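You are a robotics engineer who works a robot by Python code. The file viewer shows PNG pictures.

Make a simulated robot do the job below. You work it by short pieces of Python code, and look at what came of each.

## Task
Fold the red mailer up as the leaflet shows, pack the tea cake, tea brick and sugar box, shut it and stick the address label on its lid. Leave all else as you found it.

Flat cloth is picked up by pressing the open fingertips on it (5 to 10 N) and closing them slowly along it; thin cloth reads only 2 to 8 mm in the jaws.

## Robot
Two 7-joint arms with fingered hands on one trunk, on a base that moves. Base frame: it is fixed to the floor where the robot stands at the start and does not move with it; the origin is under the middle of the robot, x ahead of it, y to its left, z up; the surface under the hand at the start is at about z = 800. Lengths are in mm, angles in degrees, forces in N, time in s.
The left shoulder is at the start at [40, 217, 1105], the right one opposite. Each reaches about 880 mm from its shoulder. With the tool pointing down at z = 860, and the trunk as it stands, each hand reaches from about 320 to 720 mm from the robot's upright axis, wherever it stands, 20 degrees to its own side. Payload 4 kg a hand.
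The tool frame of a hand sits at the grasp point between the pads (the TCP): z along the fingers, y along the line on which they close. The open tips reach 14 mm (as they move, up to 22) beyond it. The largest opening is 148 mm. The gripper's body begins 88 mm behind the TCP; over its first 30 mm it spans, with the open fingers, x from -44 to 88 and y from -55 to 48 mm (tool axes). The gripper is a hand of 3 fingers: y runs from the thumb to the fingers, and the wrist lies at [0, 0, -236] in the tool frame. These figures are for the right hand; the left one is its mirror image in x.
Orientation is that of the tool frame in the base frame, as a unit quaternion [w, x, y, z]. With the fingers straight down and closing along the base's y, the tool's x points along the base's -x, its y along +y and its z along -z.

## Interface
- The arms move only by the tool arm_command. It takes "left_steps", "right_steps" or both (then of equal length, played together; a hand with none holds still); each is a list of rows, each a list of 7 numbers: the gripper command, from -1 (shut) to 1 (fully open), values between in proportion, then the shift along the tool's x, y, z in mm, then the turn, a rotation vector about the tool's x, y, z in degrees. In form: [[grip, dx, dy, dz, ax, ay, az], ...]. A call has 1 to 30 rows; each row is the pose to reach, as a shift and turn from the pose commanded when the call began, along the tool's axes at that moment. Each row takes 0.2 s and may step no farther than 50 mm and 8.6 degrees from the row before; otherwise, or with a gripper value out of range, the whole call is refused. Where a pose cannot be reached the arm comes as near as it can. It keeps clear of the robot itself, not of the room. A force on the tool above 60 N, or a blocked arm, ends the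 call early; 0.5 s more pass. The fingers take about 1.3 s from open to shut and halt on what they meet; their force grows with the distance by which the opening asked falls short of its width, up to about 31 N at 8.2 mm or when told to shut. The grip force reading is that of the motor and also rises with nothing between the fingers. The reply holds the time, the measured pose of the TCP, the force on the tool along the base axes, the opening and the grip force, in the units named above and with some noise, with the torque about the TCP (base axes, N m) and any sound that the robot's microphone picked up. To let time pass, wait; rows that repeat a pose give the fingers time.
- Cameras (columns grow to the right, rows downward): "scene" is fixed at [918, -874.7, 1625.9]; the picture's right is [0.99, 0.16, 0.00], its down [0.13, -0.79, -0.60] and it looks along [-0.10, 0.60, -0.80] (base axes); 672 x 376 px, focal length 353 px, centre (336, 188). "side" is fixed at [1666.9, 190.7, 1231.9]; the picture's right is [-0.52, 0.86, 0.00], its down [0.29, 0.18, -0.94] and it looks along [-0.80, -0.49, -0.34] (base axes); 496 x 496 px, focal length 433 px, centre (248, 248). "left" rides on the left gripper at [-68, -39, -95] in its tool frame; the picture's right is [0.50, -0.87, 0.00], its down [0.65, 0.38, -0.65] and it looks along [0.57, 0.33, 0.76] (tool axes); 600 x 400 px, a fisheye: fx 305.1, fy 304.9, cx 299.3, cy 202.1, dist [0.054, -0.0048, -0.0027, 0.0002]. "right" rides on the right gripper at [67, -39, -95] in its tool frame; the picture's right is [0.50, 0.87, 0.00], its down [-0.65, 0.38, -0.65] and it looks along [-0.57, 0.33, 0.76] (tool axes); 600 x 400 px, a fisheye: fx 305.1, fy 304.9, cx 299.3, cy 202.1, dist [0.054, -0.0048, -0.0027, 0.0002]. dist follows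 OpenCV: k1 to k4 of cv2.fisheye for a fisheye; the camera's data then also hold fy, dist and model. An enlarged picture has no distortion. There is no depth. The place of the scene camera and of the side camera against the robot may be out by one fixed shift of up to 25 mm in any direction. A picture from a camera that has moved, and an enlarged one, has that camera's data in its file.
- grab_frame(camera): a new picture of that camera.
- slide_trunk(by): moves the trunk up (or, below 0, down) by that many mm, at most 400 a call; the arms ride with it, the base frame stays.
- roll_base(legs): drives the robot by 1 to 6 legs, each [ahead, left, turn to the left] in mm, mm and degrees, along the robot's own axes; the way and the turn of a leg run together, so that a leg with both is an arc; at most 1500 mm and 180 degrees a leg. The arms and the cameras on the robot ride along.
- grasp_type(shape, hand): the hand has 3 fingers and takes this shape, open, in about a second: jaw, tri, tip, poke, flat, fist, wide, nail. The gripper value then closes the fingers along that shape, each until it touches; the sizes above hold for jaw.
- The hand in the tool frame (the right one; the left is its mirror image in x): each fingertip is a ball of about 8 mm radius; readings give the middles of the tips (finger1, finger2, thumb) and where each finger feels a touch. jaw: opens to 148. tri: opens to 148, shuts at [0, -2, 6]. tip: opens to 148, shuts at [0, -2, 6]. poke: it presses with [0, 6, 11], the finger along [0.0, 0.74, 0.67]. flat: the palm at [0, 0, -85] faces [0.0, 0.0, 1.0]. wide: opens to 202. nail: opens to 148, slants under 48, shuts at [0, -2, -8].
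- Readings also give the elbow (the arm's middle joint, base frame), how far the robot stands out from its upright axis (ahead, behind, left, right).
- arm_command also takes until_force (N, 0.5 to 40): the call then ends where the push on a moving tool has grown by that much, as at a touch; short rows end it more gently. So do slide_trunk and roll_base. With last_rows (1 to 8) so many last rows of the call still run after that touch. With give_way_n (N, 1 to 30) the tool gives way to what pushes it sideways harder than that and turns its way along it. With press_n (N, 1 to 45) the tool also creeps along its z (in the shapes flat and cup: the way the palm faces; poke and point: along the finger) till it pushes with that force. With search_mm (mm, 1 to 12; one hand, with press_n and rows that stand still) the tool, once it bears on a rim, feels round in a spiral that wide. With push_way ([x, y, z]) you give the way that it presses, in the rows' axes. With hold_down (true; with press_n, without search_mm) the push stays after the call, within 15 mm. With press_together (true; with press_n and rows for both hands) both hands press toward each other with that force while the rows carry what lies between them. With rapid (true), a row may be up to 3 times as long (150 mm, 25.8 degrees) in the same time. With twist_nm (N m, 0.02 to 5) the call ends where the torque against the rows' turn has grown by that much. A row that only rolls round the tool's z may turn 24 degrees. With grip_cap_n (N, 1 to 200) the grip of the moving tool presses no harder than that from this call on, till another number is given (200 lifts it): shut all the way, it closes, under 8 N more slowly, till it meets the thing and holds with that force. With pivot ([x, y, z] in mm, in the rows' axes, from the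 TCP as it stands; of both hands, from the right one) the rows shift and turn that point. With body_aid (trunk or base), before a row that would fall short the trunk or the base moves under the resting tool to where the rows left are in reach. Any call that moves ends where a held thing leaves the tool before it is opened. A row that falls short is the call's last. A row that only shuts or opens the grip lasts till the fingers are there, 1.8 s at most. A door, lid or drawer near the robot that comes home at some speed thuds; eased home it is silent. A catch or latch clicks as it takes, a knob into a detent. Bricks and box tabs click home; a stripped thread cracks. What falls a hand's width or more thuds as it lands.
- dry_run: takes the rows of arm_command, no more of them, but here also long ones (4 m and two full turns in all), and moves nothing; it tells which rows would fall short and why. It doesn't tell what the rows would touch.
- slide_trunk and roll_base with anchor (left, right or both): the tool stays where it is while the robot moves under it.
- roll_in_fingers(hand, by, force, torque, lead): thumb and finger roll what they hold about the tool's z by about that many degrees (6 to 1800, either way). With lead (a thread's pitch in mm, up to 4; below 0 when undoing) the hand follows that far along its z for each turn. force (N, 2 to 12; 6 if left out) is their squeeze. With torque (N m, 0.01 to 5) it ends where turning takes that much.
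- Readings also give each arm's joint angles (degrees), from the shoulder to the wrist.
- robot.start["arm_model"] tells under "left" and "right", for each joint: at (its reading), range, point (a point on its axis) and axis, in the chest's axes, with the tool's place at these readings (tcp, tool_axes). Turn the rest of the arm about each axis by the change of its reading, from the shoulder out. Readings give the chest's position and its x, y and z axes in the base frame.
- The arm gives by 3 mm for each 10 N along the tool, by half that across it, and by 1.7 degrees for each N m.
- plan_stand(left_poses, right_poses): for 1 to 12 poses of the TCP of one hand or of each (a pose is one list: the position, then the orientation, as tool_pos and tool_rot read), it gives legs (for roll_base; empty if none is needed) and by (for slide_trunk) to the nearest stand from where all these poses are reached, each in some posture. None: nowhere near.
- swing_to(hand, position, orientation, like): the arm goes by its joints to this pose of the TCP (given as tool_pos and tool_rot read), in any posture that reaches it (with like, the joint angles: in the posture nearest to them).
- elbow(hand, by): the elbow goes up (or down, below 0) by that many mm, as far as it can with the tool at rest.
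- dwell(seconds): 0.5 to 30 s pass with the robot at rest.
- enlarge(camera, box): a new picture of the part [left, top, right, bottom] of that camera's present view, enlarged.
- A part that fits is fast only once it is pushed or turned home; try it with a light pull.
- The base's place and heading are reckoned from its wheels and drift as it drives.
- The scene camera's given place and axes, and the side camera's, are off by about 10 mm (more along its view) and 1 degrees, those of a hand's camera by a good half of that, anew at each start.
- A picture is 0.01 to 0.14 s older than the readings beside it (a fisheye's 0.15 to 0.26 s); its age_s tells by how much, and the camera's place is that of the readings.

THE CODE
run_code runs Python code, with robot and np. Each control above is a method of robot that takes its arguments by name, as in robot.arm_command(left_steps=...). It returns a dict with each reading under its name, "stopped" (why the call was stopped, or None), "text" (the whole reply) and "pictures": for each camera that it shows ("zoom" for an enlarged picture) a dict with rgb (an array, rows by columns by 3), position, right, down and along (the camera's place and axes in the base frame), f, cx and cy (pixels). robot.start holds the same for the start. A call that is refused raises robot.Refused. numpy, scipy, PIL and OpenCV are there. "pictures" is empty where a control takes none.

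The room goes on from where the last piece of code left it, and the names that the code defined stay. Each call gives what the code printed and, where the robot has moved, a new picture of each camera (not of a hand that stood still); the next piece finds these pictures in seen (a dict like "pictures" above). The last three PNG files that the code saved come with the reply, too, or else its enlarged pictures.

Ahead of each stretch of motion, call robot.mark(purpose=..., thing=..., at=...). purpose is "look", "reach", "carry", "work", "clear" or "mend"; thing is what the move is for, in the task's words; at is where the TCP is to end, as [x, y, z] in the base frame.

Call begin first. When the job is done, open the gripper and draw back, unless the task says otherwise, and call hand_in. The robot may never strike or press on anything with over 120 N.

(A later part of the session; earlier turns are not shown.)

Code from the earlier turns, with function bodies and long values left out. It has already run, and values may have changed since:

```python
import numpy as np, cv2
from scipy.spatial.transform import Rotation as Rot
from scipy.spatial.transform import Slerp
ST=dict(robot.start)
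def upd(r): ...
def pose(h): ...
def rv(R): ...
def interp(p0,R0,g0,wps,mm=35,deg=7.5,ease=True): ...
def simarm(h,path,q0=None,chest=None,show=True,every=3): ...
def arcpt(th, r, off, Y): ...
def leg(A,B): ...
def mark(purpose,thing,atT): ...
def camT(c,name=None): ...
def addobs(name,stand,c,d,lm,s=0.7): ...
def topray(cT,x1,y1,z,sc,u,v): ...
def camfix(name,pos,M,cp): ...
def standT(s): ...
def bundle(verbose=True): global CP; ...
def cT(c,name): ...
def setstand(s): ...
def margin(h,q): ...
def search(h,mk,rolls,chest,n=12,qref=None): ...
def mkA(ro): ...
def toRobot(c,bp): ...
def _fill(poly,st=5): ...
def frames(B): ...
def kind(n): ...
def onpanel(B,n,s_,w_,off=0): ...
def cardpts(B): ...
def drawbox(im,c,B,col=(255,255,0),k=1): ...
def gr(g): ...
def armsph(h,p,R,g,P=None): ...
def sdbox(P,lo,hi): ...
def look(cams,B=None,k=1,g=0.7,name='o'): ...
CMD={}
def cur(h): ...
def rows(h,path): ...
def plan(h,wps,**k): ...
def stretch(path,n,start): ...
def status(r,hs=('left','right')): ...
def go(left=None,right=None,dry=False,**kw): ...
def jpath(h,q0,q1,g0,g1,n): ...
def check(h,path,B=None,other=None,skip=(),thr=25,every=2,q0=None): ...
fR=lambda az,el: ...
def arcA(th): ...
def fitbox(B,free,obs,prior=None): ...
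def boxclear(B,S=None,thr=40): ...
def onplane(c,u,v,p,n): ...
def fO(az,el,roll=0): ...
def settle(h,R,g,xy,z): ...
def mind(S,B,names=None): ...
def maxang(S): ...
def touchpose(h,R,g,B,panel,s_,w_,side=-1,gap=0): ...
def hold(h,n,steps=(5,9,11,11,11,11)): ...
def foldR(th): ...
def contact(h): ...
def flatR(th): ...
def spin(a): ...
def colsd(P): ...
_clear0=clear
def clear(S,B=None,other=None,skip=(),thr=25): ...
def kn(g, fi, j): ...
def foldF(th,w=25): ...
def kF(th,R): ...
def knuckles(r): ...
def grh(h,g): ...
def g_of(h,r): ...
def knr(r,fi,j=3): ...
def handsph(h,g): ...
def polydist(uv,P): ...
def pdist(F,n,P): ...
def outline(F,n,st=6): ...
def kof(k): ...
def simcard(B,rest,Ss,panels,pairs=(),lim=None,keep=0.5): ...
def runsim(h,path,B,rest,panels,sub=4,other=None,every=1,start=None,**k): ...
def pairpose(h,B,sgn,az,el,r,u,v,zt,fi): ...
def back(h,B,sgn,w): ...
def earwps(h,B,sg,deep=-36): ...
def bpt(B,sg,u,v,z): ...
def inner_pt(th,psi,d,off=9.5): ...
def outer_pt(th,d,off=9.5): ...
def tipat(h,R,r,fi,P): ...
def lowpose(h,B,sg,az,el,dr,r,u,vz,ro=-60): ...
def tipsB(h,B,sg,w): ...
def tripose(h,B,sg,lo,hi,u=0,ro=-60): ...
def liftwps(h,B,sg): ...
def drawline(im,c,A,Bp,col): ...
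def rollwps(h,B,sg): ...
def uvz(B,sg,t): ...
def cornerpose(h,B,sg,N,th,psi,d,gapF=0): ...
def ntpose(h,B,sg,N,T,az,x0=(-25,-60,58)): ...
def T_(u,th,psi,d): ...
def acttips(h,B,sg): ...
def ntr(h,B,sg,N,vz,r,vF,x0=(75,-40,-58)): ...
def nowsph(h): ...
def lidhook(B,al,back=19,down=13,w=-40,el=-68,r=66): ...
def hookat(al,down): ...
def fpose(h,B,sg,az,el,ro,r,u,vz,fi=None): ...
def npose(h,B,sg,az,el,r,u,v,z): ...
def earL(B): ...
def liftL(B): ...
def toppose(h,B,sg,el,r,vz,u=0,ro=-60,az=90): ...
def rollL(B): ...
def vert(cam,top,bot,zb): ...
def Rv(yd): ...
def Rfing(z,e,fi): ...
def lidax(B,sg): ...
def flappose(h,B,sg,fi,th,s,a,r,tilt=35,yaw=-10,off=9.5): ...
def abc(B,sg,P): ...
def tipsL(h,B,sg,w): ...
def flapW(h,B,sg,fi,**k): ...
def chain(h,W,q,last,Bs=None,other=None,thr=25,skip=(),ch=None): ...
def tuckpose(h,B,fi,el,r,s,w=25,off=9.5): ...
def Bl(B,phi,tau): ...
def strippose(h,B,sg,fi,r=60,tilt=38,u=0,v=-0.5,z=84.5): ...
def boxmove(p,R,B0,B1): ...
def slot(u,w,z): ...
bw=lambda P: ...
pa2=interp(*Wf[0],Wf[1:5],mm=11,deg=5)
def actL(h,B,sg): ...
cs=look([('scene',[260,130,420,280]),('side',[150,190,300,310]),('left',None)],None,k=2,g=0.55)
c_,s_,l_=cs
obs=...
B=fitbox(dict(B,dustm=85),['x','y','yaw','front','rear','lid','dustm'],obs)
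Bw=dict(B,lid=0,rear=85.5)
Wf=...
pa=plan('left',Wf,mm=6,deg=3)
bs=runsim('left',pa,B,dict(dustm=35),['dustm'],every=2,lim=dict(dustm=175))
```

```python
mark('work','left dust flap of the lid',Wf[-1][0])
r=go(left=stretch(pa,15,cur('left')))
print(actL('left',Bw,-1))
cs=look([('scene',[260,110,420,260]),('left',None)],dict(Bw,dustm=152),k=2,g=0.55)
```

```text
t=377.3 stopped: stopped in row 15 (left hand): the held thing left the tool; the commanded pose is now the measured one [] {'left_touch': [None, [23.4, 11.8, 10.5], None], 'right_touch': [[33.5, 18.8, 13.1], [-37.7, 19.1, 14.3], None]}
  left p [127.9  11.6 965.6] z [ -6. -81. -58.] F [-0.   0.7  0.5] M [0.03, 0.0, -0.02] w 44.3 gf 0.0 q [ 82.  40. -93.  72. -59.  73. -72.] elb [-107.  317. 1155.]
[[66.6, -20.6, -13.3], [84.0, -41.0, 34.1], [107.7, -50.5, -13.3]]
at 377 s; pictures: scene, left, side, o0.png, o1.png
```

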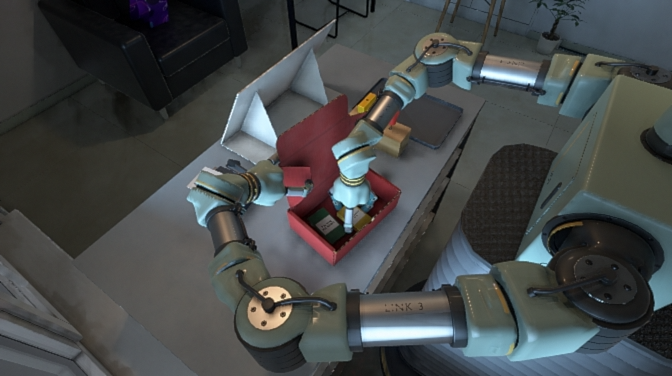

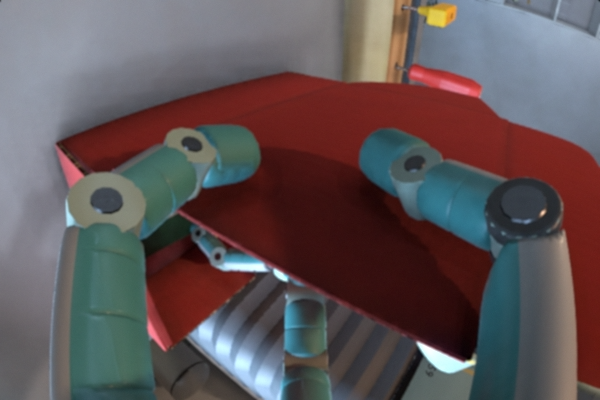

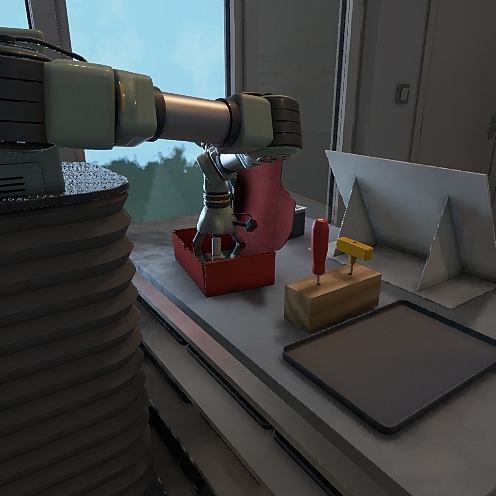

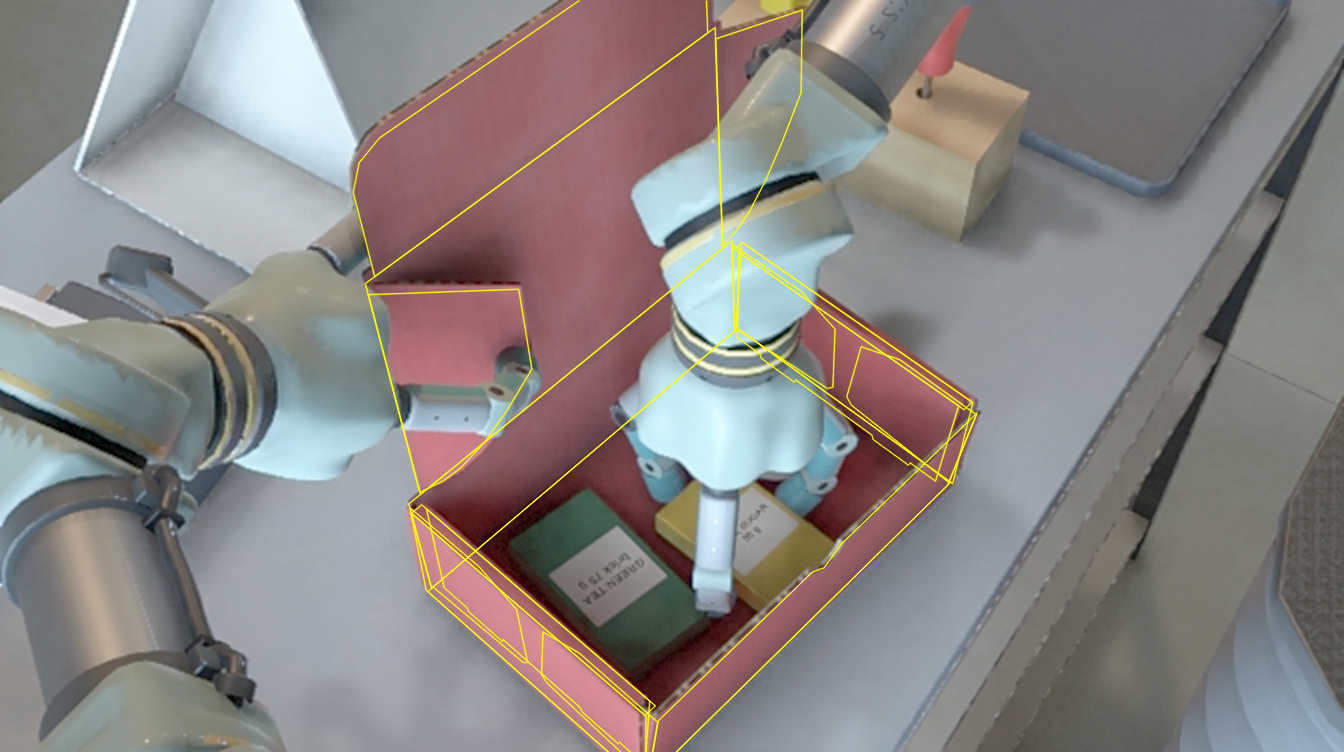

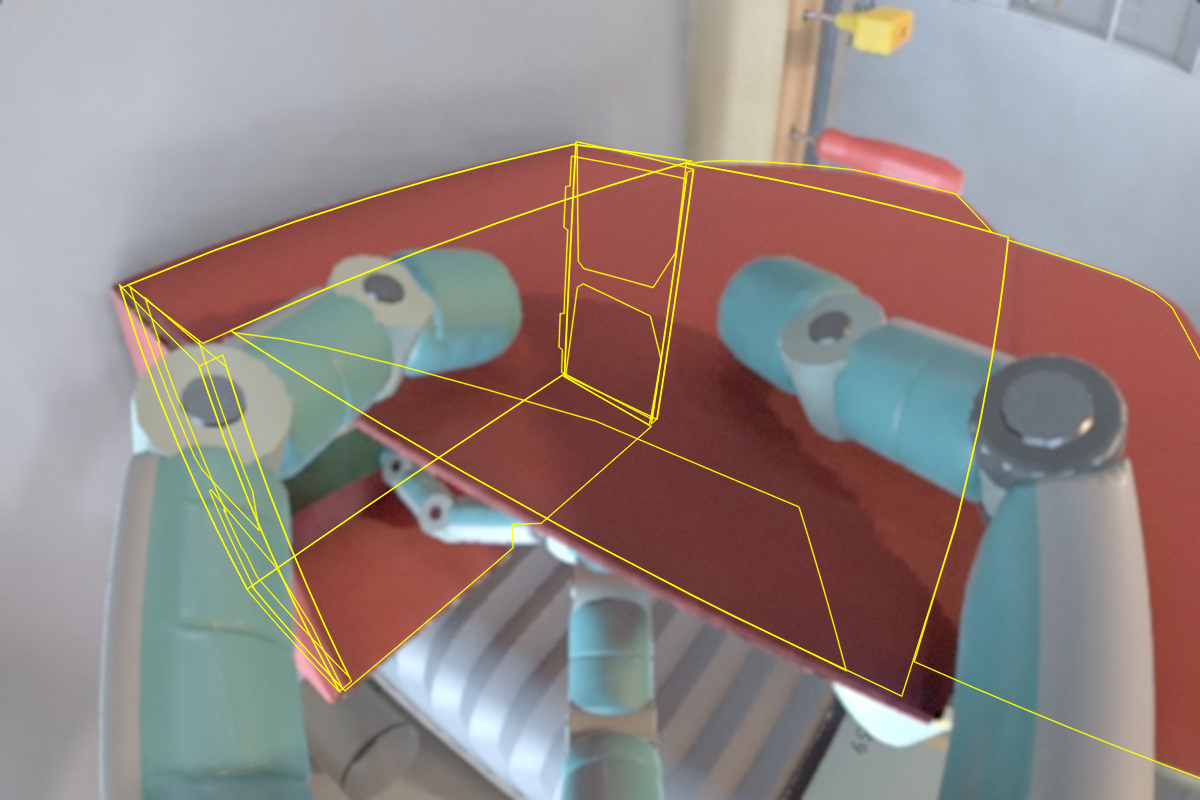

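```python
r=upd(robot.dwell(seconds=12));status(r)
CMD.pop('left',None)
Bd=dict(Bw,dustm=90)
p,R,g=cur('left');o_,ea,eb,ec=lidax(Bw,-1)
sp=strippose('left',Bd,-1,1,r=52,tilt=38,u=-10,v=-0.5,z=84.5)
WL=[flappose('left',Bw,-1,0,125,48,84,40,yaw=-8),flappose('left',Bw,-1,0,90,45,86,45,yaw=-8,off=14),flappose('left',Bw,-1,0,90,50,88,45,yaw=-8,off=55)]
mid=(WL[-1][0]*0.45+sp[0]*0.55+eb*28+[0,0,12],Slerp([0,1],Rot.from_matrix([WL[-1][1],sp[1]]))(0.7).as_matrix(),sp[2])
WL+=[mid,(sp[0]+[0,0,16]+eb*3,sp[1],sp[2])]
paL=plan('left',WL,mm=20,deg=6)
for w in WL: print(w[0],tipsL('left',Bw,-1,w))
bs=runsim('left',paL,dict(Bw,dustm=150),dict(dustm=90),['dustm'],every=1,lim=dict(dustm=175))
o=check('left',paL,bs,nowsph('right'),every=1,thr=20)
```

```text
t=389.3 stopped: None [] {'left_touch': [None, [21.9, 10.6, 9.4], None], 'right_touch': [[34.5, 19.1, 15.4], [-36.0, 18.7, 13.7], None]}
  left p [128.   12.6 965.7] z [ -6. -81. -58.] F [-0.2 -0.5  0.2] M [0.03, 0.03, -0.02] w 43.9 gf 0.1 q [ 82.  40. -93.  72. -59.  73. -72.] elb [-107.  317. 1155.]
  right p [ 17.6 -57.8 817.4] z [   0.   -0. -100.] F [ 3.   2.7 16.8] M [-0.21, 0.31, -0.03] w 61.3 gf 0.0 q [  84.    3. -109.   86. -119.   83.   66.] elb [ -38. -317. 1154.]
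[128.3  33.2 966.5] (84 -20 45) (60 6 -15) (116 -34 -15)
[139.   66.1 968.5] (86 14 45) (59 43 -22) (122 -2 -22)
[141.2 107.3 970.9] (88 55 50) (61 84 -17) (124 39 -17)
[ 91.4 127.6 930. ] (53 56 104) (11 110 45) (71 49 15)
[ 42.5  97.  890.7] (15 13 141) (-30 74 92) (22 13 51)
0 [128.  25. 966.] r36 {'dustm': 137} dustm/tip1(47,83,-1)
1 [131.  44. 967.] r42 {'dustm': 113} dustm/tip1(45,84,-1)
2 [138.  63. 968.] r44 {'dustm': 94}
3 [140.  84. 970.] r45 {'dustm': 91}
4 [141. 104. 971.] r45 {'dustm': 90}
5 [138. 114. 968.] r46 {'dustm': 90}
6 [124. 121. 957.] r48 {'dustm': 90}
7 [106. 126. 942.] r50 {'dustm': 90}
8 [ 90. 128. 929.] r52 {'dustm': 90}
9 [ 76. 124. 917.] r52 {'dustm': 90}
10 [ 62. 116. 906.] r52 {'dustm': 90}
11 [ 48. 103. 895.] r52 {'dustm': 90}
12 [ 42.  97. 891.] r52 {'dustm': 90}
0 [128.  25. 966.] [ 82.  41. -93.  70. -59.  76. -74.] elb [-109.  324. 1154.]  dustm/tip1:0 lid/tip2:5 tuck/th:8
1 [131.  44. 967.] [ 82.  41. -93.  67. -59.  79. -78.] elb [-111.  327. 1155.]  dustm/tip1:0 lid/tipT:7 tuck/th:11
2 [138.  63. 968.] [ 82.  41. -94.  62. -59.  84. -82.] elb [-110.  326. 1157.]  dustm/tip1:4 lid/tipT:12
3 [140.  84. 970.] [ 83.  42. -94.  59. -60.  87. -86.] elb [-112.  329. 1158.]  dustm/tipT:16 lid/tipT:16
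4 [141. 104. 971.] [ 83.  42. -95.  56. -60.  91. -90.] elb [-114.  332. 1160.]  
5 [138. 114. 968.] [ 84.  43. -96.  58. -62.  90. -85.] elb [-118.  338. 1165.]  
6 [124. 121. 957.] [ 85.  46. -98.  63. -63.  87. -77.] elb [-128.  351. 1169.]  
7 [106. 126. 942.] [  85.   49. -100.   70.  -65.   82.  -68.] elb [-140.  363. 1172.]  
8 [ 90. 128. 929.] [  86.   50. -102.   75.  -67.   79.  -60.] elb [-147.  371. 1174.]  
9 [ 76. 124. 917.] [  86.   51. -103.   79.  -68.   76.  -54.] elb [-153.  376. 1173.]  
10 [ 62. 116. 906.] [  86.   52. -104.   84.  -69.   73.  -48.] elb [-156.  379. 1172.]  
11 [ 48. 103. 895.] [  85.   52. -105.   88.  -71.   69.  -41.] elb [-157.  379. 1171.]  dustm/tipT:12
12 [ 42.  97. 891.] [  85.   52. -106.   90.  -72.   67.  -38.] elb [-157.  379. 1170.]  dustm/tipT:9 stripm/tip1:16 sidem/tip1:16 innerm/tip1:18 earRm/tipT:19 earFm/tip1:19
at 389 s; pictures: scene, side
```

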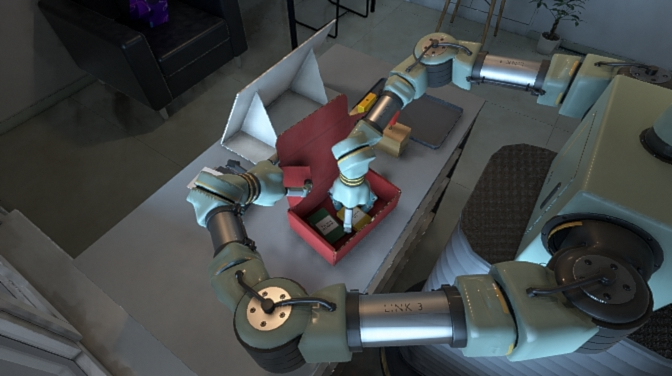

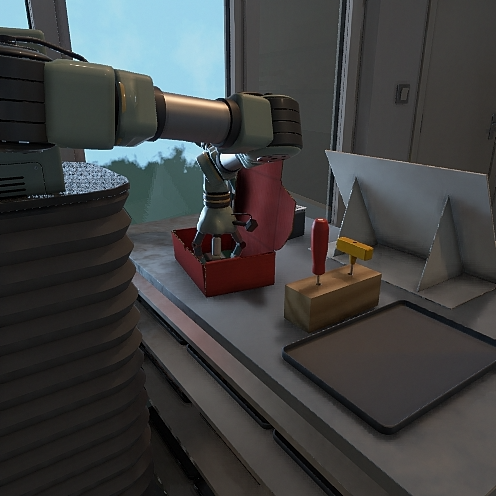

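```python
mark('clear','left dust flap of the lid',paL[4][0])
r=go(left=paL[:5])
cs=look([('scene',[260,110,420,260]),('left',None)],Bd,k=2,g=0.55)
```

```text
t=390.9 stopped: None [] {'right_touch': [[35.1, 18.5, 14.5], [-37.4, 20.4, 14.6], None]}
  left p [141.2 102.  969.7] z [ -7. -81. -58.] F [ 0.2  0.5 -0.7] M [-0.02, -0.01, 0.0] w 73.5 gf 0.1 q [ 82.  43. -94.  58. -61.  91. -89.] elb [-118.  332. 1158.]
at 391 s; pictures: scene, left, side, o0.png, o1.png
```

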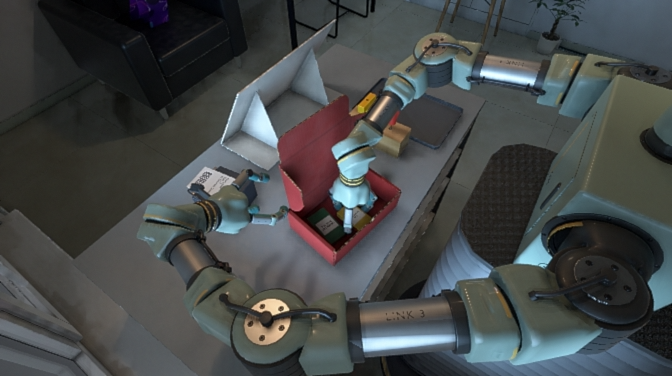

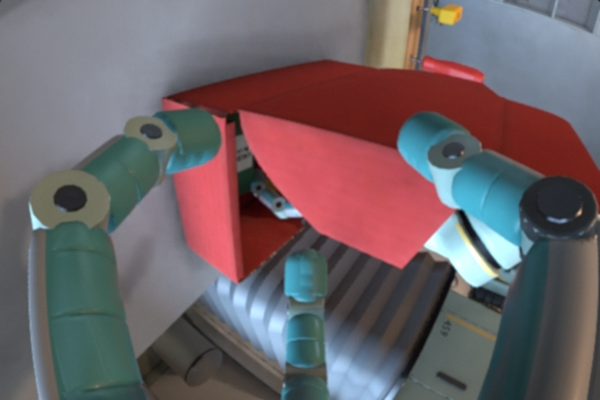

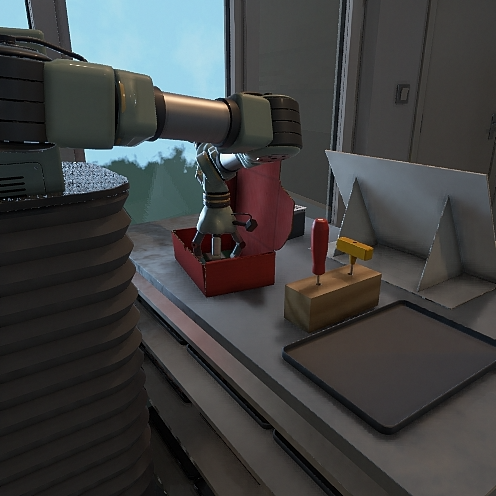

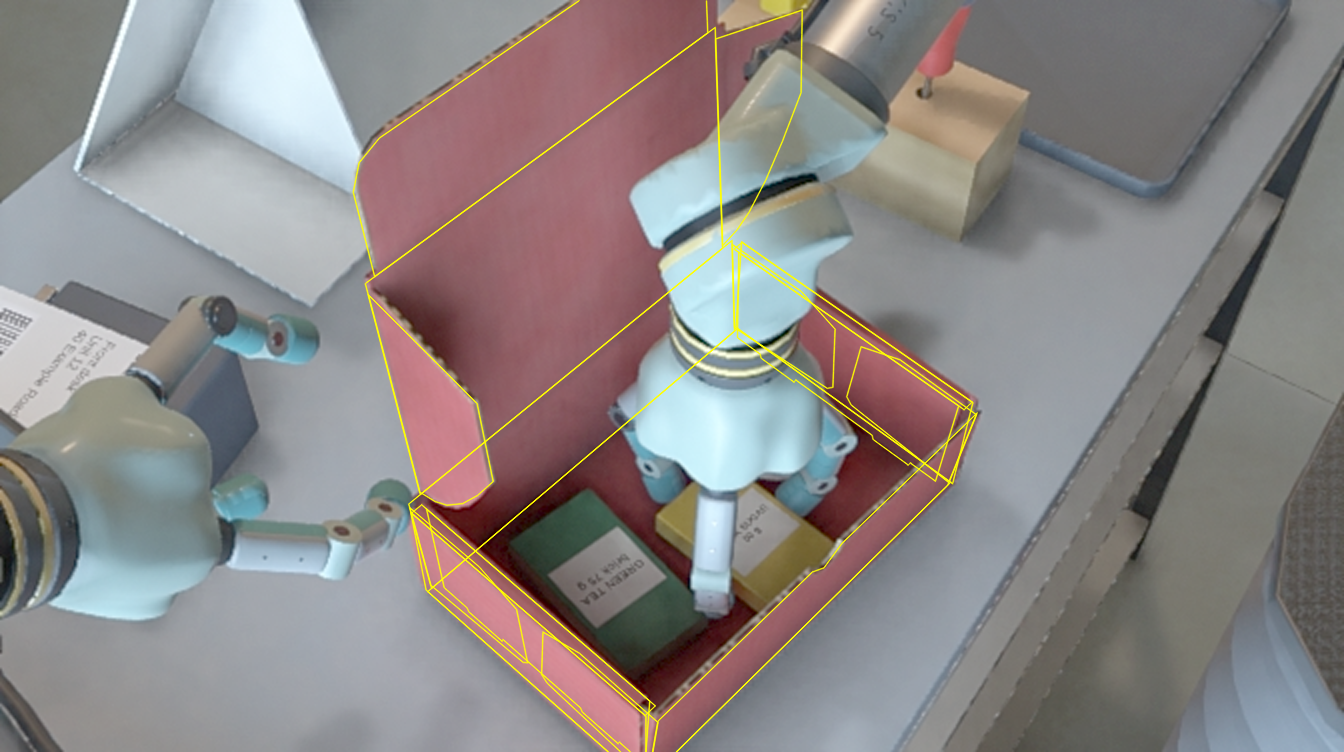

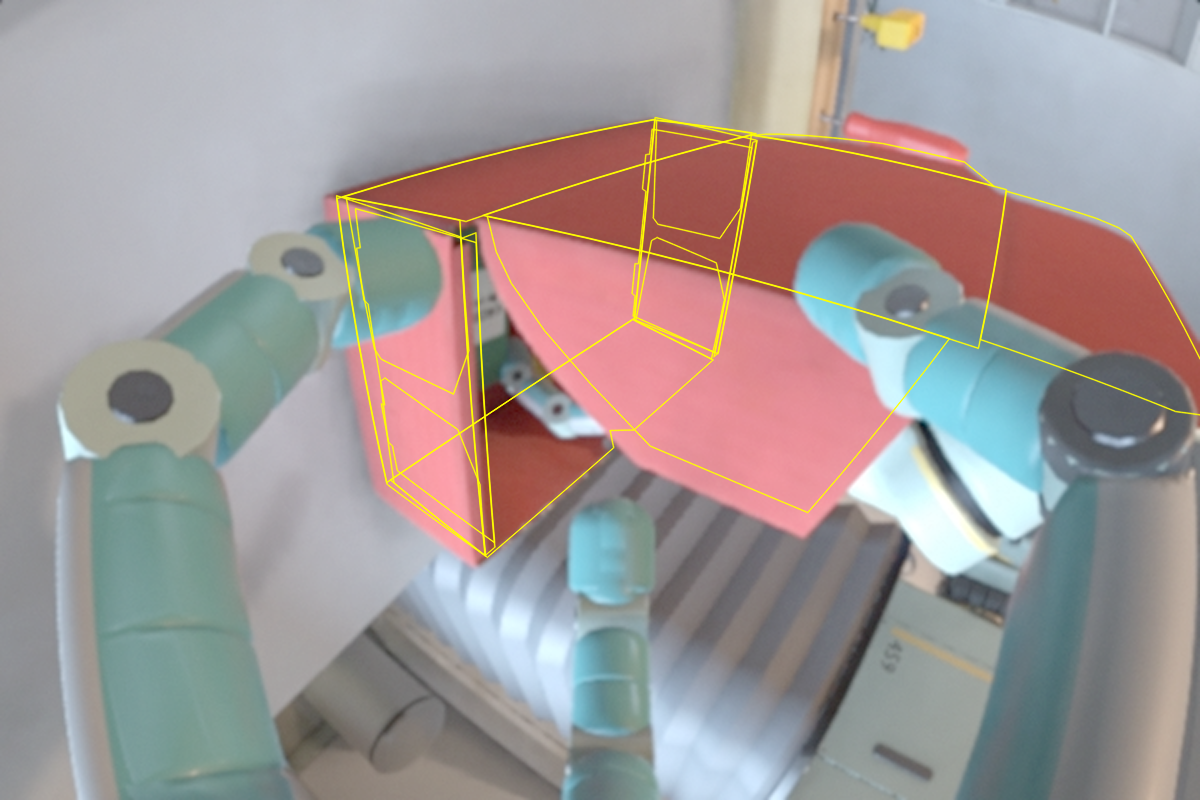

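```python
B=dict(Bd);BOX=B
mark('reach','left wall of the red mailer',paL[-1][0])
r=go(left=paL[5:])
print(acttips('left',B,-1))
cs=look([('left',None),('scene',[270,190,370,280]),('side',[150,190,250,290])],B,k=2,g=0.55)
```

```text
t=392.9 stopped: None [] {'right_touch': [[34.4, 18.3, 15.6], [-36.4, 19.9, 13.9], None]}
  left p [ 41.8  95.6 891.6] z [-10. -61. -79.] F [ 0.4 -0.5  0.1] M [-0.01, -0.0, -0.03] w 87.5 gf 0.1 q [  84.   53. -104.   90.  -73.   68.  -38.] elb [-161.  378. 1172.]
[[-10.9, 62.0, 53.7], [-56.6, 0.8, 101.1], [34.9, 1.3, 101.4]]
at 393 s; pictures: scene, left, side, o0.png, o1.png, o2.png
```

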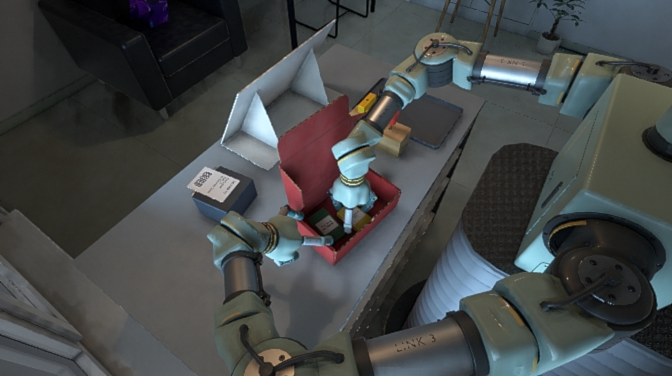

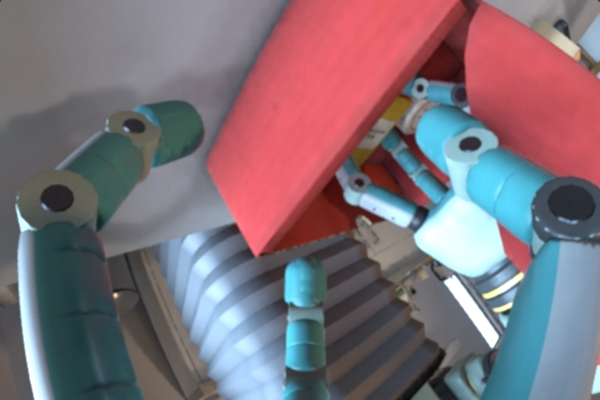

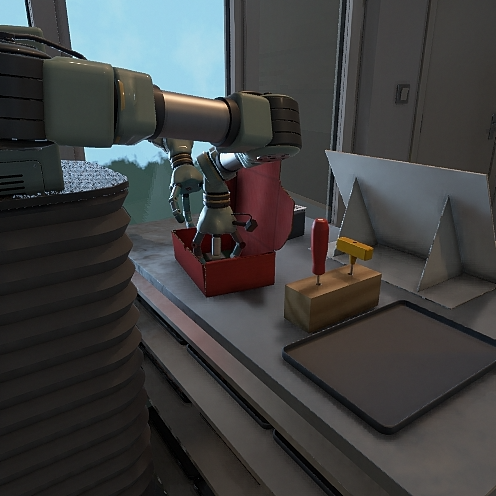

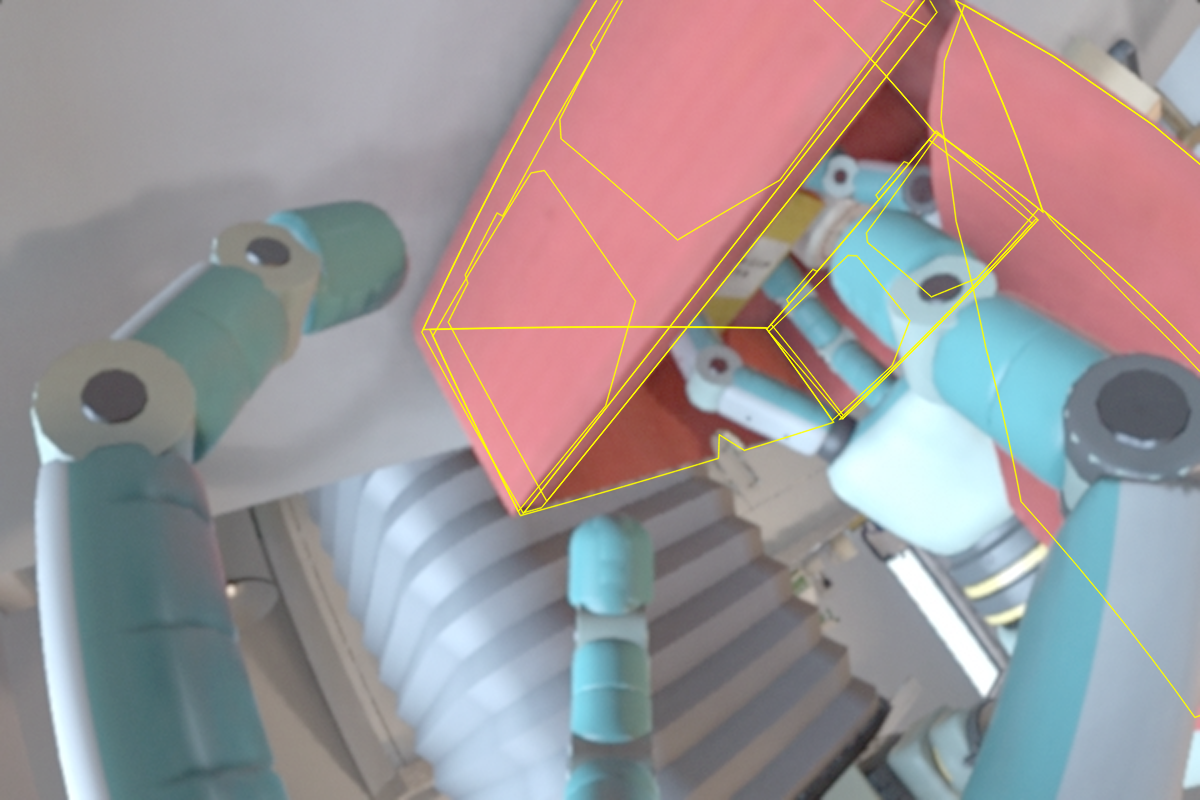

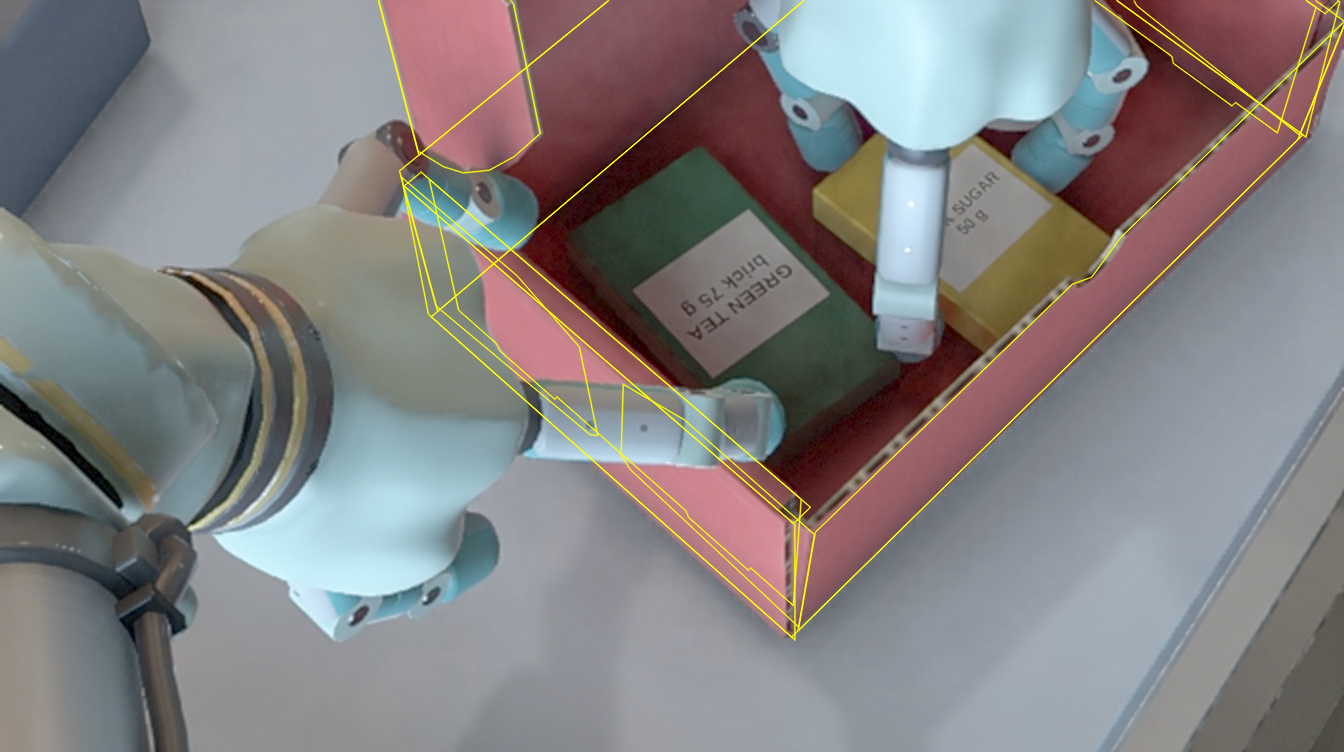

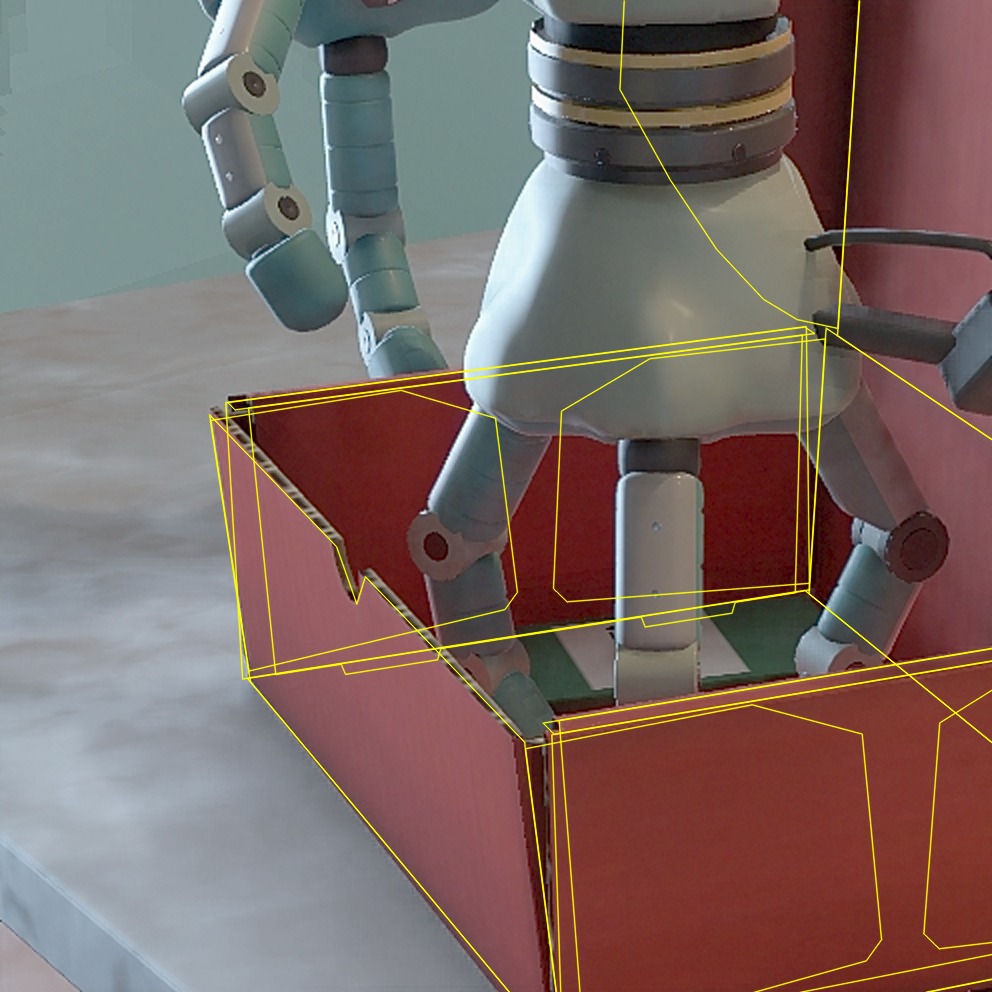

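```python
p,R,g=cur('left')
mark('work','red mailer (hold it down)',p+[0,0,-18])
r=hold('left',18,steps=(8,14,17,18,18))
print(acttips('left',B,-1))
cs=look([('left',None),('side',[150,190,250,290])],None,k=1,g=0.55)
```

```text
t=394.6 stopped: None [] {'left_touch': [None, [45.2, 28.2, 11.7], [-4.8, -55.5, 12.7]], 'right_touch': [[34.9, 20.0, 13.9], [-36.8, 20.2, 14.0], None]}
  left p [ 41.1  95.2 872.8] z [ -9. -63. -77.] F [-4.7  0.7 18.8] M [-0.63, -0.53, 0.12] w 88.7 gf 0.1 q [  81.   52. -103.   89.  -72.   65.  -40.] elb [-160.  377. 1157.]
['left_still pressing with: 18', 'left_fingertips: [[-44.2, 26.2, 6.0], [48.0, 25.1, 6.1], [0.4, -54.0, 6.4]]', 'right_still pressing with: 18', 'right_fingertips: [[34.4, 19.8, 4.2], [-36.1, 21.4, 5.5], [0.0, -34.1, 5.4]]']
[[-10.5, 60.7, 34.2], [-57.2, -1.6, 83.7], [35.1, -0.7, 84.9]]
at 395 s; pictures: scene, left, side, o0.png, o1.png
```

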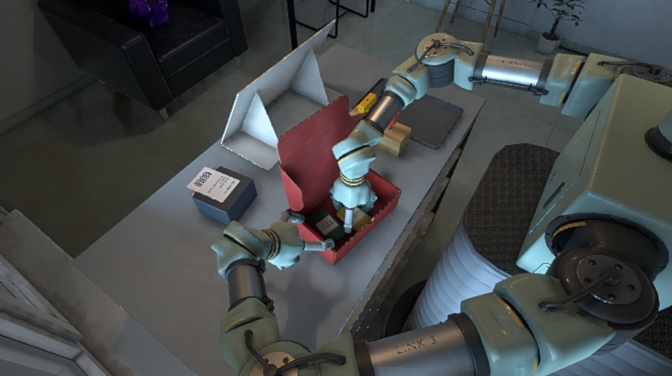

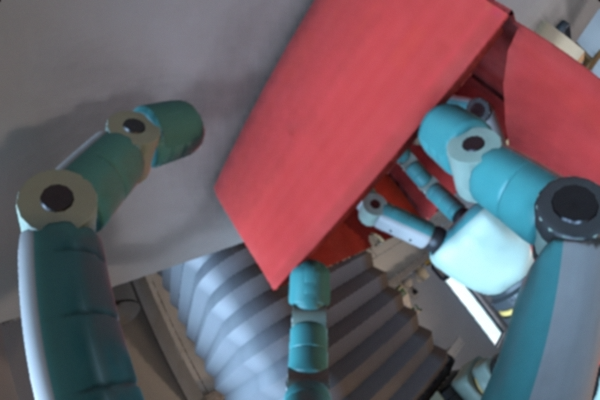

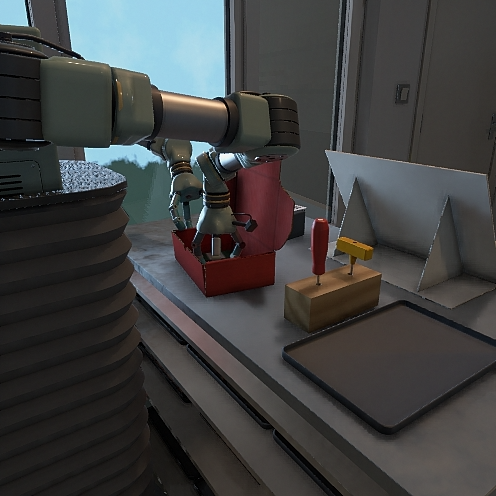

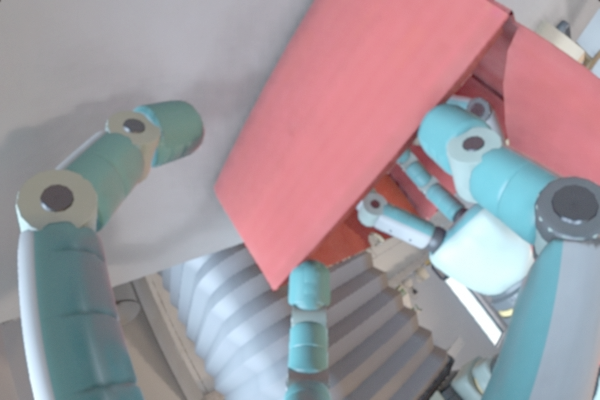

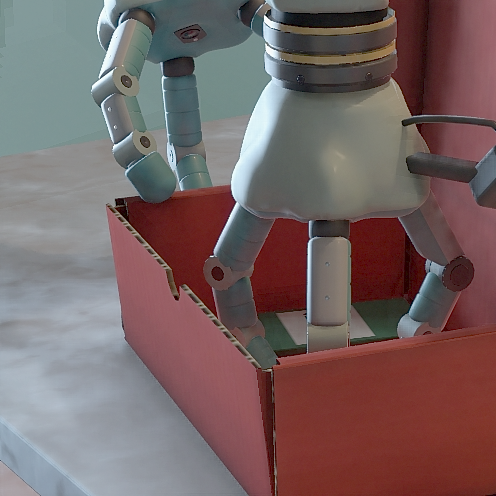

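```python
CMD.pop('right',None);p,R,g=cur('right')
def abcpose(h,B,sg,fi,a,b,c,r,tilt,yaw):
    o,ea,eb,ec=lidax(B,sg);t,y=np.radians([tilt,yaw]);z=-np.sin(t)*ea+np.cos(t)*(-np.cos(y)*eb+np.sin(y)*ec)
    return tipat(h,Rfing(z,ec,fi),r,fi,o+a*ea+b*eb+c*ec)
def sl(R0,R1,t): return Slerp([0,1],Rot.from_matrix([R0,R1]))(t).as_matrix()
fi=1;tl=42
Wf=[flappose('right',B,1,fi,th,s,a,r_,tilt=tl,yaw=y,off=of) for th,s,a,r_,y,of in[(0,50,76,45,-8,22),(0,50,75,45,-8,9.5),(30,52,74,45,-8,9.5),(60,53,74,46,-8,9.5),(90,54,76,47,-10,9.5),(118,53,80,44,-10,9.5),(136,52,82,38,-8,9.5),(152,51,84,30,-8,9.5)]]
A1=abcpose('right',B,1,fi,172,58,45,42,tl+8,-8);A2=abcpose('right',B,1,fi,160,60,-22,44,tl+4,-8);A3=abcpose('right',B,1,fi,115,55,-28,45,tl,-8)
WR=[(p+[0,0,50],R,g),(p+[-4,-6,105],R,g),(p+[-2,-60,175],sl(R,A1[1],0.35),g),(A1[0]+[-25,25,-5],sl(R,A1[1],0.8),A1[2]),A2,A3,Wf[0]]
print(np.linalg.norm(rv(R.T@A1[1])))
paR=plan('right',WR,mm=30,deg=8)
o=check('right',paR,B,nowsph('left'),every=1,thr=25)
paR2=interp(*Wf[0],Wf[1:],mm=10,deg=4)
bs=runsim('right',paR2,B,dict(dustp=0),['dustp'],every=2,lim=dict(dustp=175),start=Wf[0])
o=check('right',paR2,bs,nowsph('left'),every=2,thr=25,q0=o[-1][0])
```

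```text
63.698189950575326
0 [ 16. -57. 836.] [  85.    3. -109.   86. -118.   84.   65.] elb [ -41. -315. 1165.]  base/tip1:19 table/tip1:22 lid/th:23 rear/th:23
1 [ 16. -57. 865.] [  88.    3. -107.   88. -116.   86.   64.] elb [ -39. -319. 1185.]  lid/th:25
2 [ 14. -59. 896.] [  92.    4. -106.   90. -114.   88.   64.] elb [ -39. -324. 1206.]  
3 [ 12. -64. 924.] [  95.    5. -105.   92. -113.   90.   63.] elb [ -39. -331. 1226.]  
4 [ 12. -76. 950.] [  97.   11. -103.   99. -113.   87.   61.] elb [ -43. -364. 1242.]  
5 [ 13. -97. 974.] [  99.   17. -101.  106. -114.   84.   57.] elb [ -50. -404. 1253.]  
6 [  14. -119.  994.] [ 100.   23.  -99.  111. -113.   81.   52.] elb [ -62. -444. 1259.]  
7 [  19. -142. 1013.] [ 100.   30.  -98.  114. -112.   78.   44.] elb [ -78. -481. 1261.]  
8 [  31. -168. 1030.] [ 101.   36.  -96.  114. -108.   75.   34.] elb [ -97. -517. 1260.]  tuck/th:20
9 [  46. -193. 1044.] [ 100.   42.  -95.  112. -103.   73.   21.] elb [-115. -545. 1254.]  tuck/th:14 lid/tipT:24
10 [  63. -213. 1050.] [ 98.  45. -93. 108. -97.  70.   7.] elb [-129. -564. 1243.]  tuck/tipT:11 dustp/tip1:24
11 [  88. -229. 1050.] [ 96.  47. -92. 102. -92.  69.  -5.] elb [-133. -570. 1232.]  dustp/tip1:23
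12 [ 123. -243. 1047.] [ 93.  46. -90.  92. -87.  69. -19.] elb [-129. -567. 1219.]  
13 [ 151. -253. 1041.] [ 90.  44. -88.  83. -82.  70. -32.] elb [-121. -558. 1206.]  
14 [ 159. -254. 1029.] [ 87.  44. -86.  80. -79.  69. -37.] elb [-121. -557. 1191.]  dustp/tip2:25
15 [ 161. -251.  994.] [ 81.  44. -85.  80. -77.  64. -39.] elb [-123. -558. 1165.]  dustp/f2:12
16 [ 156. -247.  965.] [ 78.  44. -85.  80. -77.  61. -40.] elb [-125. -557. 1149.]  dustp/f2:4 yel/f1:7
17 [ 153. -244.  954.] [ 77.  44. -85.  81. -77.  59. -39.] elb [-127. -557. 1143.]  yel/f1:-1 dustp/f2:1 red/body:19
0 [ 147. -243.  954.] r45 {'dustp': 4} dustp/f2(71,95,-1)
2 [ 127. -240.  954.] r45 {'dustp': 19} dustp/f2(69,90,-1)
4 [ 109. -235.  955.] r45 {'dustp': 35} dustp/tip2(52,73,-1)
6 [  95. -220.  957.] r46 {'dustp': 58} dustp/tip2(53,73,-1)
8 [  88. -202.  959.] r47 {'dustp': 80} dustp/tip2(53,75,-1)
10 [  87. -183.  962.] r46 {'dustp': 100} dustp/tip2(52,77,-1)
12 [  92. -164.  965.] r43 {'dustp': 121} dustp/tip2(52,80,-1)
14 [  99. -146.  966.] r33 {'dustp': 146} dustp/tip2(50,83,-1)
15 [ 101. -142.  966.] r30 {'dustp': 152} dustp/tip2(51,83,-1)
0 [ 147. -243.  954.] [ 77.  44. -85.  83. -78.  58. -38.] elb [-130. -561. 1143.]  yel/f1:-7 dustp/f2:0 red/body:14
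2 [ 127. -240.  954.] [ 77.  47. -86.  89. -79.  56. -33.] elb [-139. -572. 1145.]  yel/f1:-5 red/body:-0 dustp/f2:0
4 [ 109. -235.  955.] [ 77.  49. -86.  94. -81.  53. -29.] elb [-147. -580. 1146.]  red/body:-5 dustp/tip2:0 yel/f1:5
6 [  95. -220.  957.] [ 77.  49. -87.  98. -84.  51. -23.] elb [-147. -581. 1148.]  dustp/tip2:0 red/body:2 yel/f1:22 lid/tipT:23
8 [  88. -202.  959.] [ 78.  48. -88. 102. -89.  48. -15.] elb [-143. -577. 1150.]  dustp/tip2:0 lid/tipT:9 red/body:20 tuck/th:22
10 [  87. -183.  962.] [ 79.  46. -89. 103. -92.  47.  -9.] elb [-133. -567. 1152.]  dustp/tip2:0 lid/tipT:5 tuck/th:9
12 [  92. -164.  965.] [ 79.  43. -90. 102. -93.  47.  -7.] elb [-122. -553. 1153.]  dustp/tip2:0 lid/tipT:5 tuck/th:5
14 [  99. -146.  966.] [ 80.  40. -89.  99. -92.  47.  -8.] elb [-110. -537. 1152.]  dustp/tip2:0 tuck/th:2 lid/tip1:3
15 [ 101. -142.  966.] [ 80.  39. -89.  98. -92.  47.  -8.] elb [-107. -534. 1152.]  dustp/tip2:0 tuck/th:2 lid/tipT:3
at 395 s; pictures: none, as the robot has not moved
```

```python
Wf=[flappose('right',B,1,fi,th,s,a,r_,tilt=t_,yaw=y,off=of) for th,s,a,r_,t_,y,of in[(0,50,84,45,60,0,26),(0,50,82,45,60,0,11),(30,52,80,45,59,0,10),(60,53,80,46,56,-2,9.5),(90,54,80,47,49,-6,9.5),(118,53,82,44,42,-8,9.5),(136,52,83,38,38,-6,9.5),(152,51,84,30,35,-5,9.5)]]
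A1=abcpose('right',B,1,fi,172,72,50,40,62,0);A2=abcpose('right',B,1,fi,165,66,-22,44,61,0);A3=abcpose('right',B,1,fi,120,56,-32,45,60,0)
WR=[(p+[0,0,50],R,g),(p+[-5,-6,105],R,g),(p+[-8,-65,172],sl(R,A1[1],0.35),g),(A1[0]+[-35,25,-8],sl(R,A1[1],0.8),A1[2]),A2,A3,Wf[0]]
paR=plan('right',WR,mm=30,deg=8)
o=check('right',paR,B,nowsph('left'),every=1,thr=25)
paR2=interp(*Wf[0],Wf[1:],mm=10,deg=4)
bs=runsim('right',paR2,B,dict(dustp=0),['dustp'],every=2,lim=dict(dustp=175),start=Wf[0])
o=check('right',paR2,bs,nowsph('left'),every=1,thr=30,q0=o[-1][0])
```

```text
0 [ 16. -57. 835.] [  85.    3. -109.   86. -118.   84.   65.] elb [ -41. -315. 1165.]  base/tip1:18 table/tip1:21 lid/th:22 rear/th:22
1 [ 16. -57. 864.] [  88.    3. -107.   88. -116.   86.   64.] elb [ -39. -318. 1184.]  lid/th:25
2 [ 14. -59. 893.] [  91.    4. -106.   90. -114.   88.   64.] elb [ -39. -323. 1205.]  
3 [ 11. -63. 921.] [  94.    5. -105.   92. -113.   90.   64.] elb [ -39. -330. 1224.]  
4 [  9. -74. 945.] [  96.    9. -103.   97. -112.   89.   60.] elb [ -42. -355. 1239.]  
5 [  8. -95. 968.] [  98.   15. -102.  103. -111.   87.   55.] elb [ -48. -391. 1252.]  
6 [   8. -118.  987.] [ 100.   21. -100.  108. -110.   85.   49.] elb [ -57. -427. 1260.]  
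7 [  10. -142. 1004.] [ 101.   26.  -99.  110. -108.   83.   41.] elb [ -70. -462. 1265.]  
8 [  17. -169. 1021.] [ 102.   32.  -98.  111. -105.   82.   30.] elb [ -87. -496. 1269.]  
9 [  28. -196. 1036.] [ 103.   38.  -97.  110. -101.   81.   18.] elb [-104. -524. 1268.]  tuck/th:23
10 [  41. -218. 1045.] [102.  41. -96. 107. -97.  81.   5.] elb [-116. -543. 1264.]  
11 [  58. -231. 1046.] [101.  42. -96. 102. -94.  81.  -5.] elb [-120. -550. 1258.]  
12 [  89. -242. 1045.] [100.  41. -96.  94. -91.  82. -16.] elb [-114. -544. 1253.]  
13 [ 124. -251. 1044.] [ 99.  39. -96.  83. -88.  84. -28.] elb [-103. -530. 1248.]  
14 [ 151. -256. 1042.] [ 98.  36. -96.  73. -86.  86. -39.] elb [ -93. -514. 1243.]  
15 [ 162. -255. 1032.] [ 96.  34. -96.  69. -85.  86. -43.] elb [ -87. -506. 1235.]  
16 [ 166. -248.  998.] [ 92.  33. -95.  68. -85.  83. -43.] elb [ -83. -501. 1214.]  dustp/f2:20
17 [ 162. -243.  971.] [ 89.  33. -95.  69. -85.  79. -42.] elb [ -83. -501. 1199.]  dustp/f2:8
18 [ 159. -240.  960.] [ 88.  34. -95.  71. -86.  78. -41.] elb [ -84. -503. 1192.]  dustp/f2:2 yel/f1:18
0 [ 153. -239.  959.] r45 {'dustp': 3} dustp/f2(70,118,-1)
2 [ 133. -236.  959.] r45 {'dustp': 18} dustp/f2(68,111,-1)
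4 [ 114. -233.  959.] r45 {'dustp': 31} dustp/f2(67,101,-1)
6 [  99. -220.  961.] r46 {'dustp': 53} dustp/tip2(52,79,-1)
8 [  90. -203.  962.] r47 {'dustp': 76} dustp/tip2(53,79,-1)
10 [  88. -183.  964.] r46 {'dustp': 98} dustp/tip2(53,80,-1)
12 [  92. -164.  966.] r43 {'dustp': 121} dustp/tip2(52,82,-1)
14 [  99. -146.  965.] r33 {'dustp': 146} dustp/tip2(50,83,-1)
15 [ 101. -142.  965.] r30 {'dustp': 152} dustp/tip2(51,83,-1)
0 [ 153. -239.  959.] [ 88.  34. -95.  73. -86.  77. -39.] elb [ -86. -507. 1192.]  dustp/f2:0 yel/f1:15
1 [ 143. -238.  959.] [ 88.  36. -95.  76. -87.  76. -37.] elb [ -90. -514. 1192.]  dustp/f2:0 yel/f1:13
2 [ 133. -236.  959.] [ 88.  37. -95.  79. -87.  74. -34.] elb [ -95. -522. 1192.]  dustp/f2:0 yel/f1:14
3 [ 123. -235.  959.] [ 88.  38. -95.  83. -88.  73. -32.] elb [-100. -529. 1191.]  dustp/f2:0 yel/f1:14
4 [ 114. -233.  959.] [ 88.  39. -95.  85. -88.  72. -30.] elb [-104. -535. 1190.]  dustp/f2:0 yel/f1:15 red/body:29
5 [ 106. -227.  960.] [ 87.  41. -94.  89. -89.  70. -27.] elb [-108. -540. 1188.]  dustp/tip2:1 yel/f1:20 red/body:28
6 [  99. -220.  961.] [ 87.  41. -94.  91. -89.  68. -24.] elb [-110. -544. 1186.]  dustp/tip2:0 lid/tipT:23 yel/f1:27 red/body:28
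7 [  94. -212.  962.] [ 86.  42. -93.  94. -90.  65. -21.] elb [-113. -547. 1182.]  dustp/tip2:0 lid/tipT:16 tuck/th:28 red/body:30
8 [  90. -203.  962.] [ 84.  43. -92.  96. -90.  62. -18.] elb [-117. -551. 1176.]  dustp/tip2:0 lid/tipT:11 tuck/th:20
9 [  88. -193.  963.] [ 83.  43. -91.  98. -91.  58. -15.] elb [-120. -554. 1169.]  dustp/tip2:0 lid/tipT:7 tuck/th:13
10 [  88. -183.  964.] [ 81.  43. -89. 100. -91.  55. -13.] elb [-121. -555. 1162.]  dustp/tip2:0 lid/tipT:6 tuck/th:10
11 [  90. -174.  965.] [ 80.  43. -88. 100. -91.  51. -12.] elb [-122. -554. 1154.]  dustp/tip2:0 lid/tipT:5 tuck/th:9
12 [  92. -164.  966.] [ 78.  43. -87. 100. -91.  49. -11.] elb [-123. -553. 1146.]  dustp/tip2:0 lid/tipT:5 tuck/th:7
13 [  95. -155.  965.] [ 76.  42. -85.  99. -88.  47. -14.] elb [-121. -548. 1136.]  dustp/tip2:0 lid/tip1:4 tuck/th:6
14 [  99. -146.  965.] [ 74.  41. -84.  97. -85.  46. -16.] elb [-121. -544. 1125.]  dustp/tip2:0 lid/tipT:4 tuck/th:7
15 [ 101. -142.  965.] [ 73.  41. -83.  96. -84.  45. -18.] elb [-120. -542. 1121.]  dustp/tip2:0 lid/tip1:3 tuck/th:7
at 395 s; pictures: none, as the robot has not moved
```

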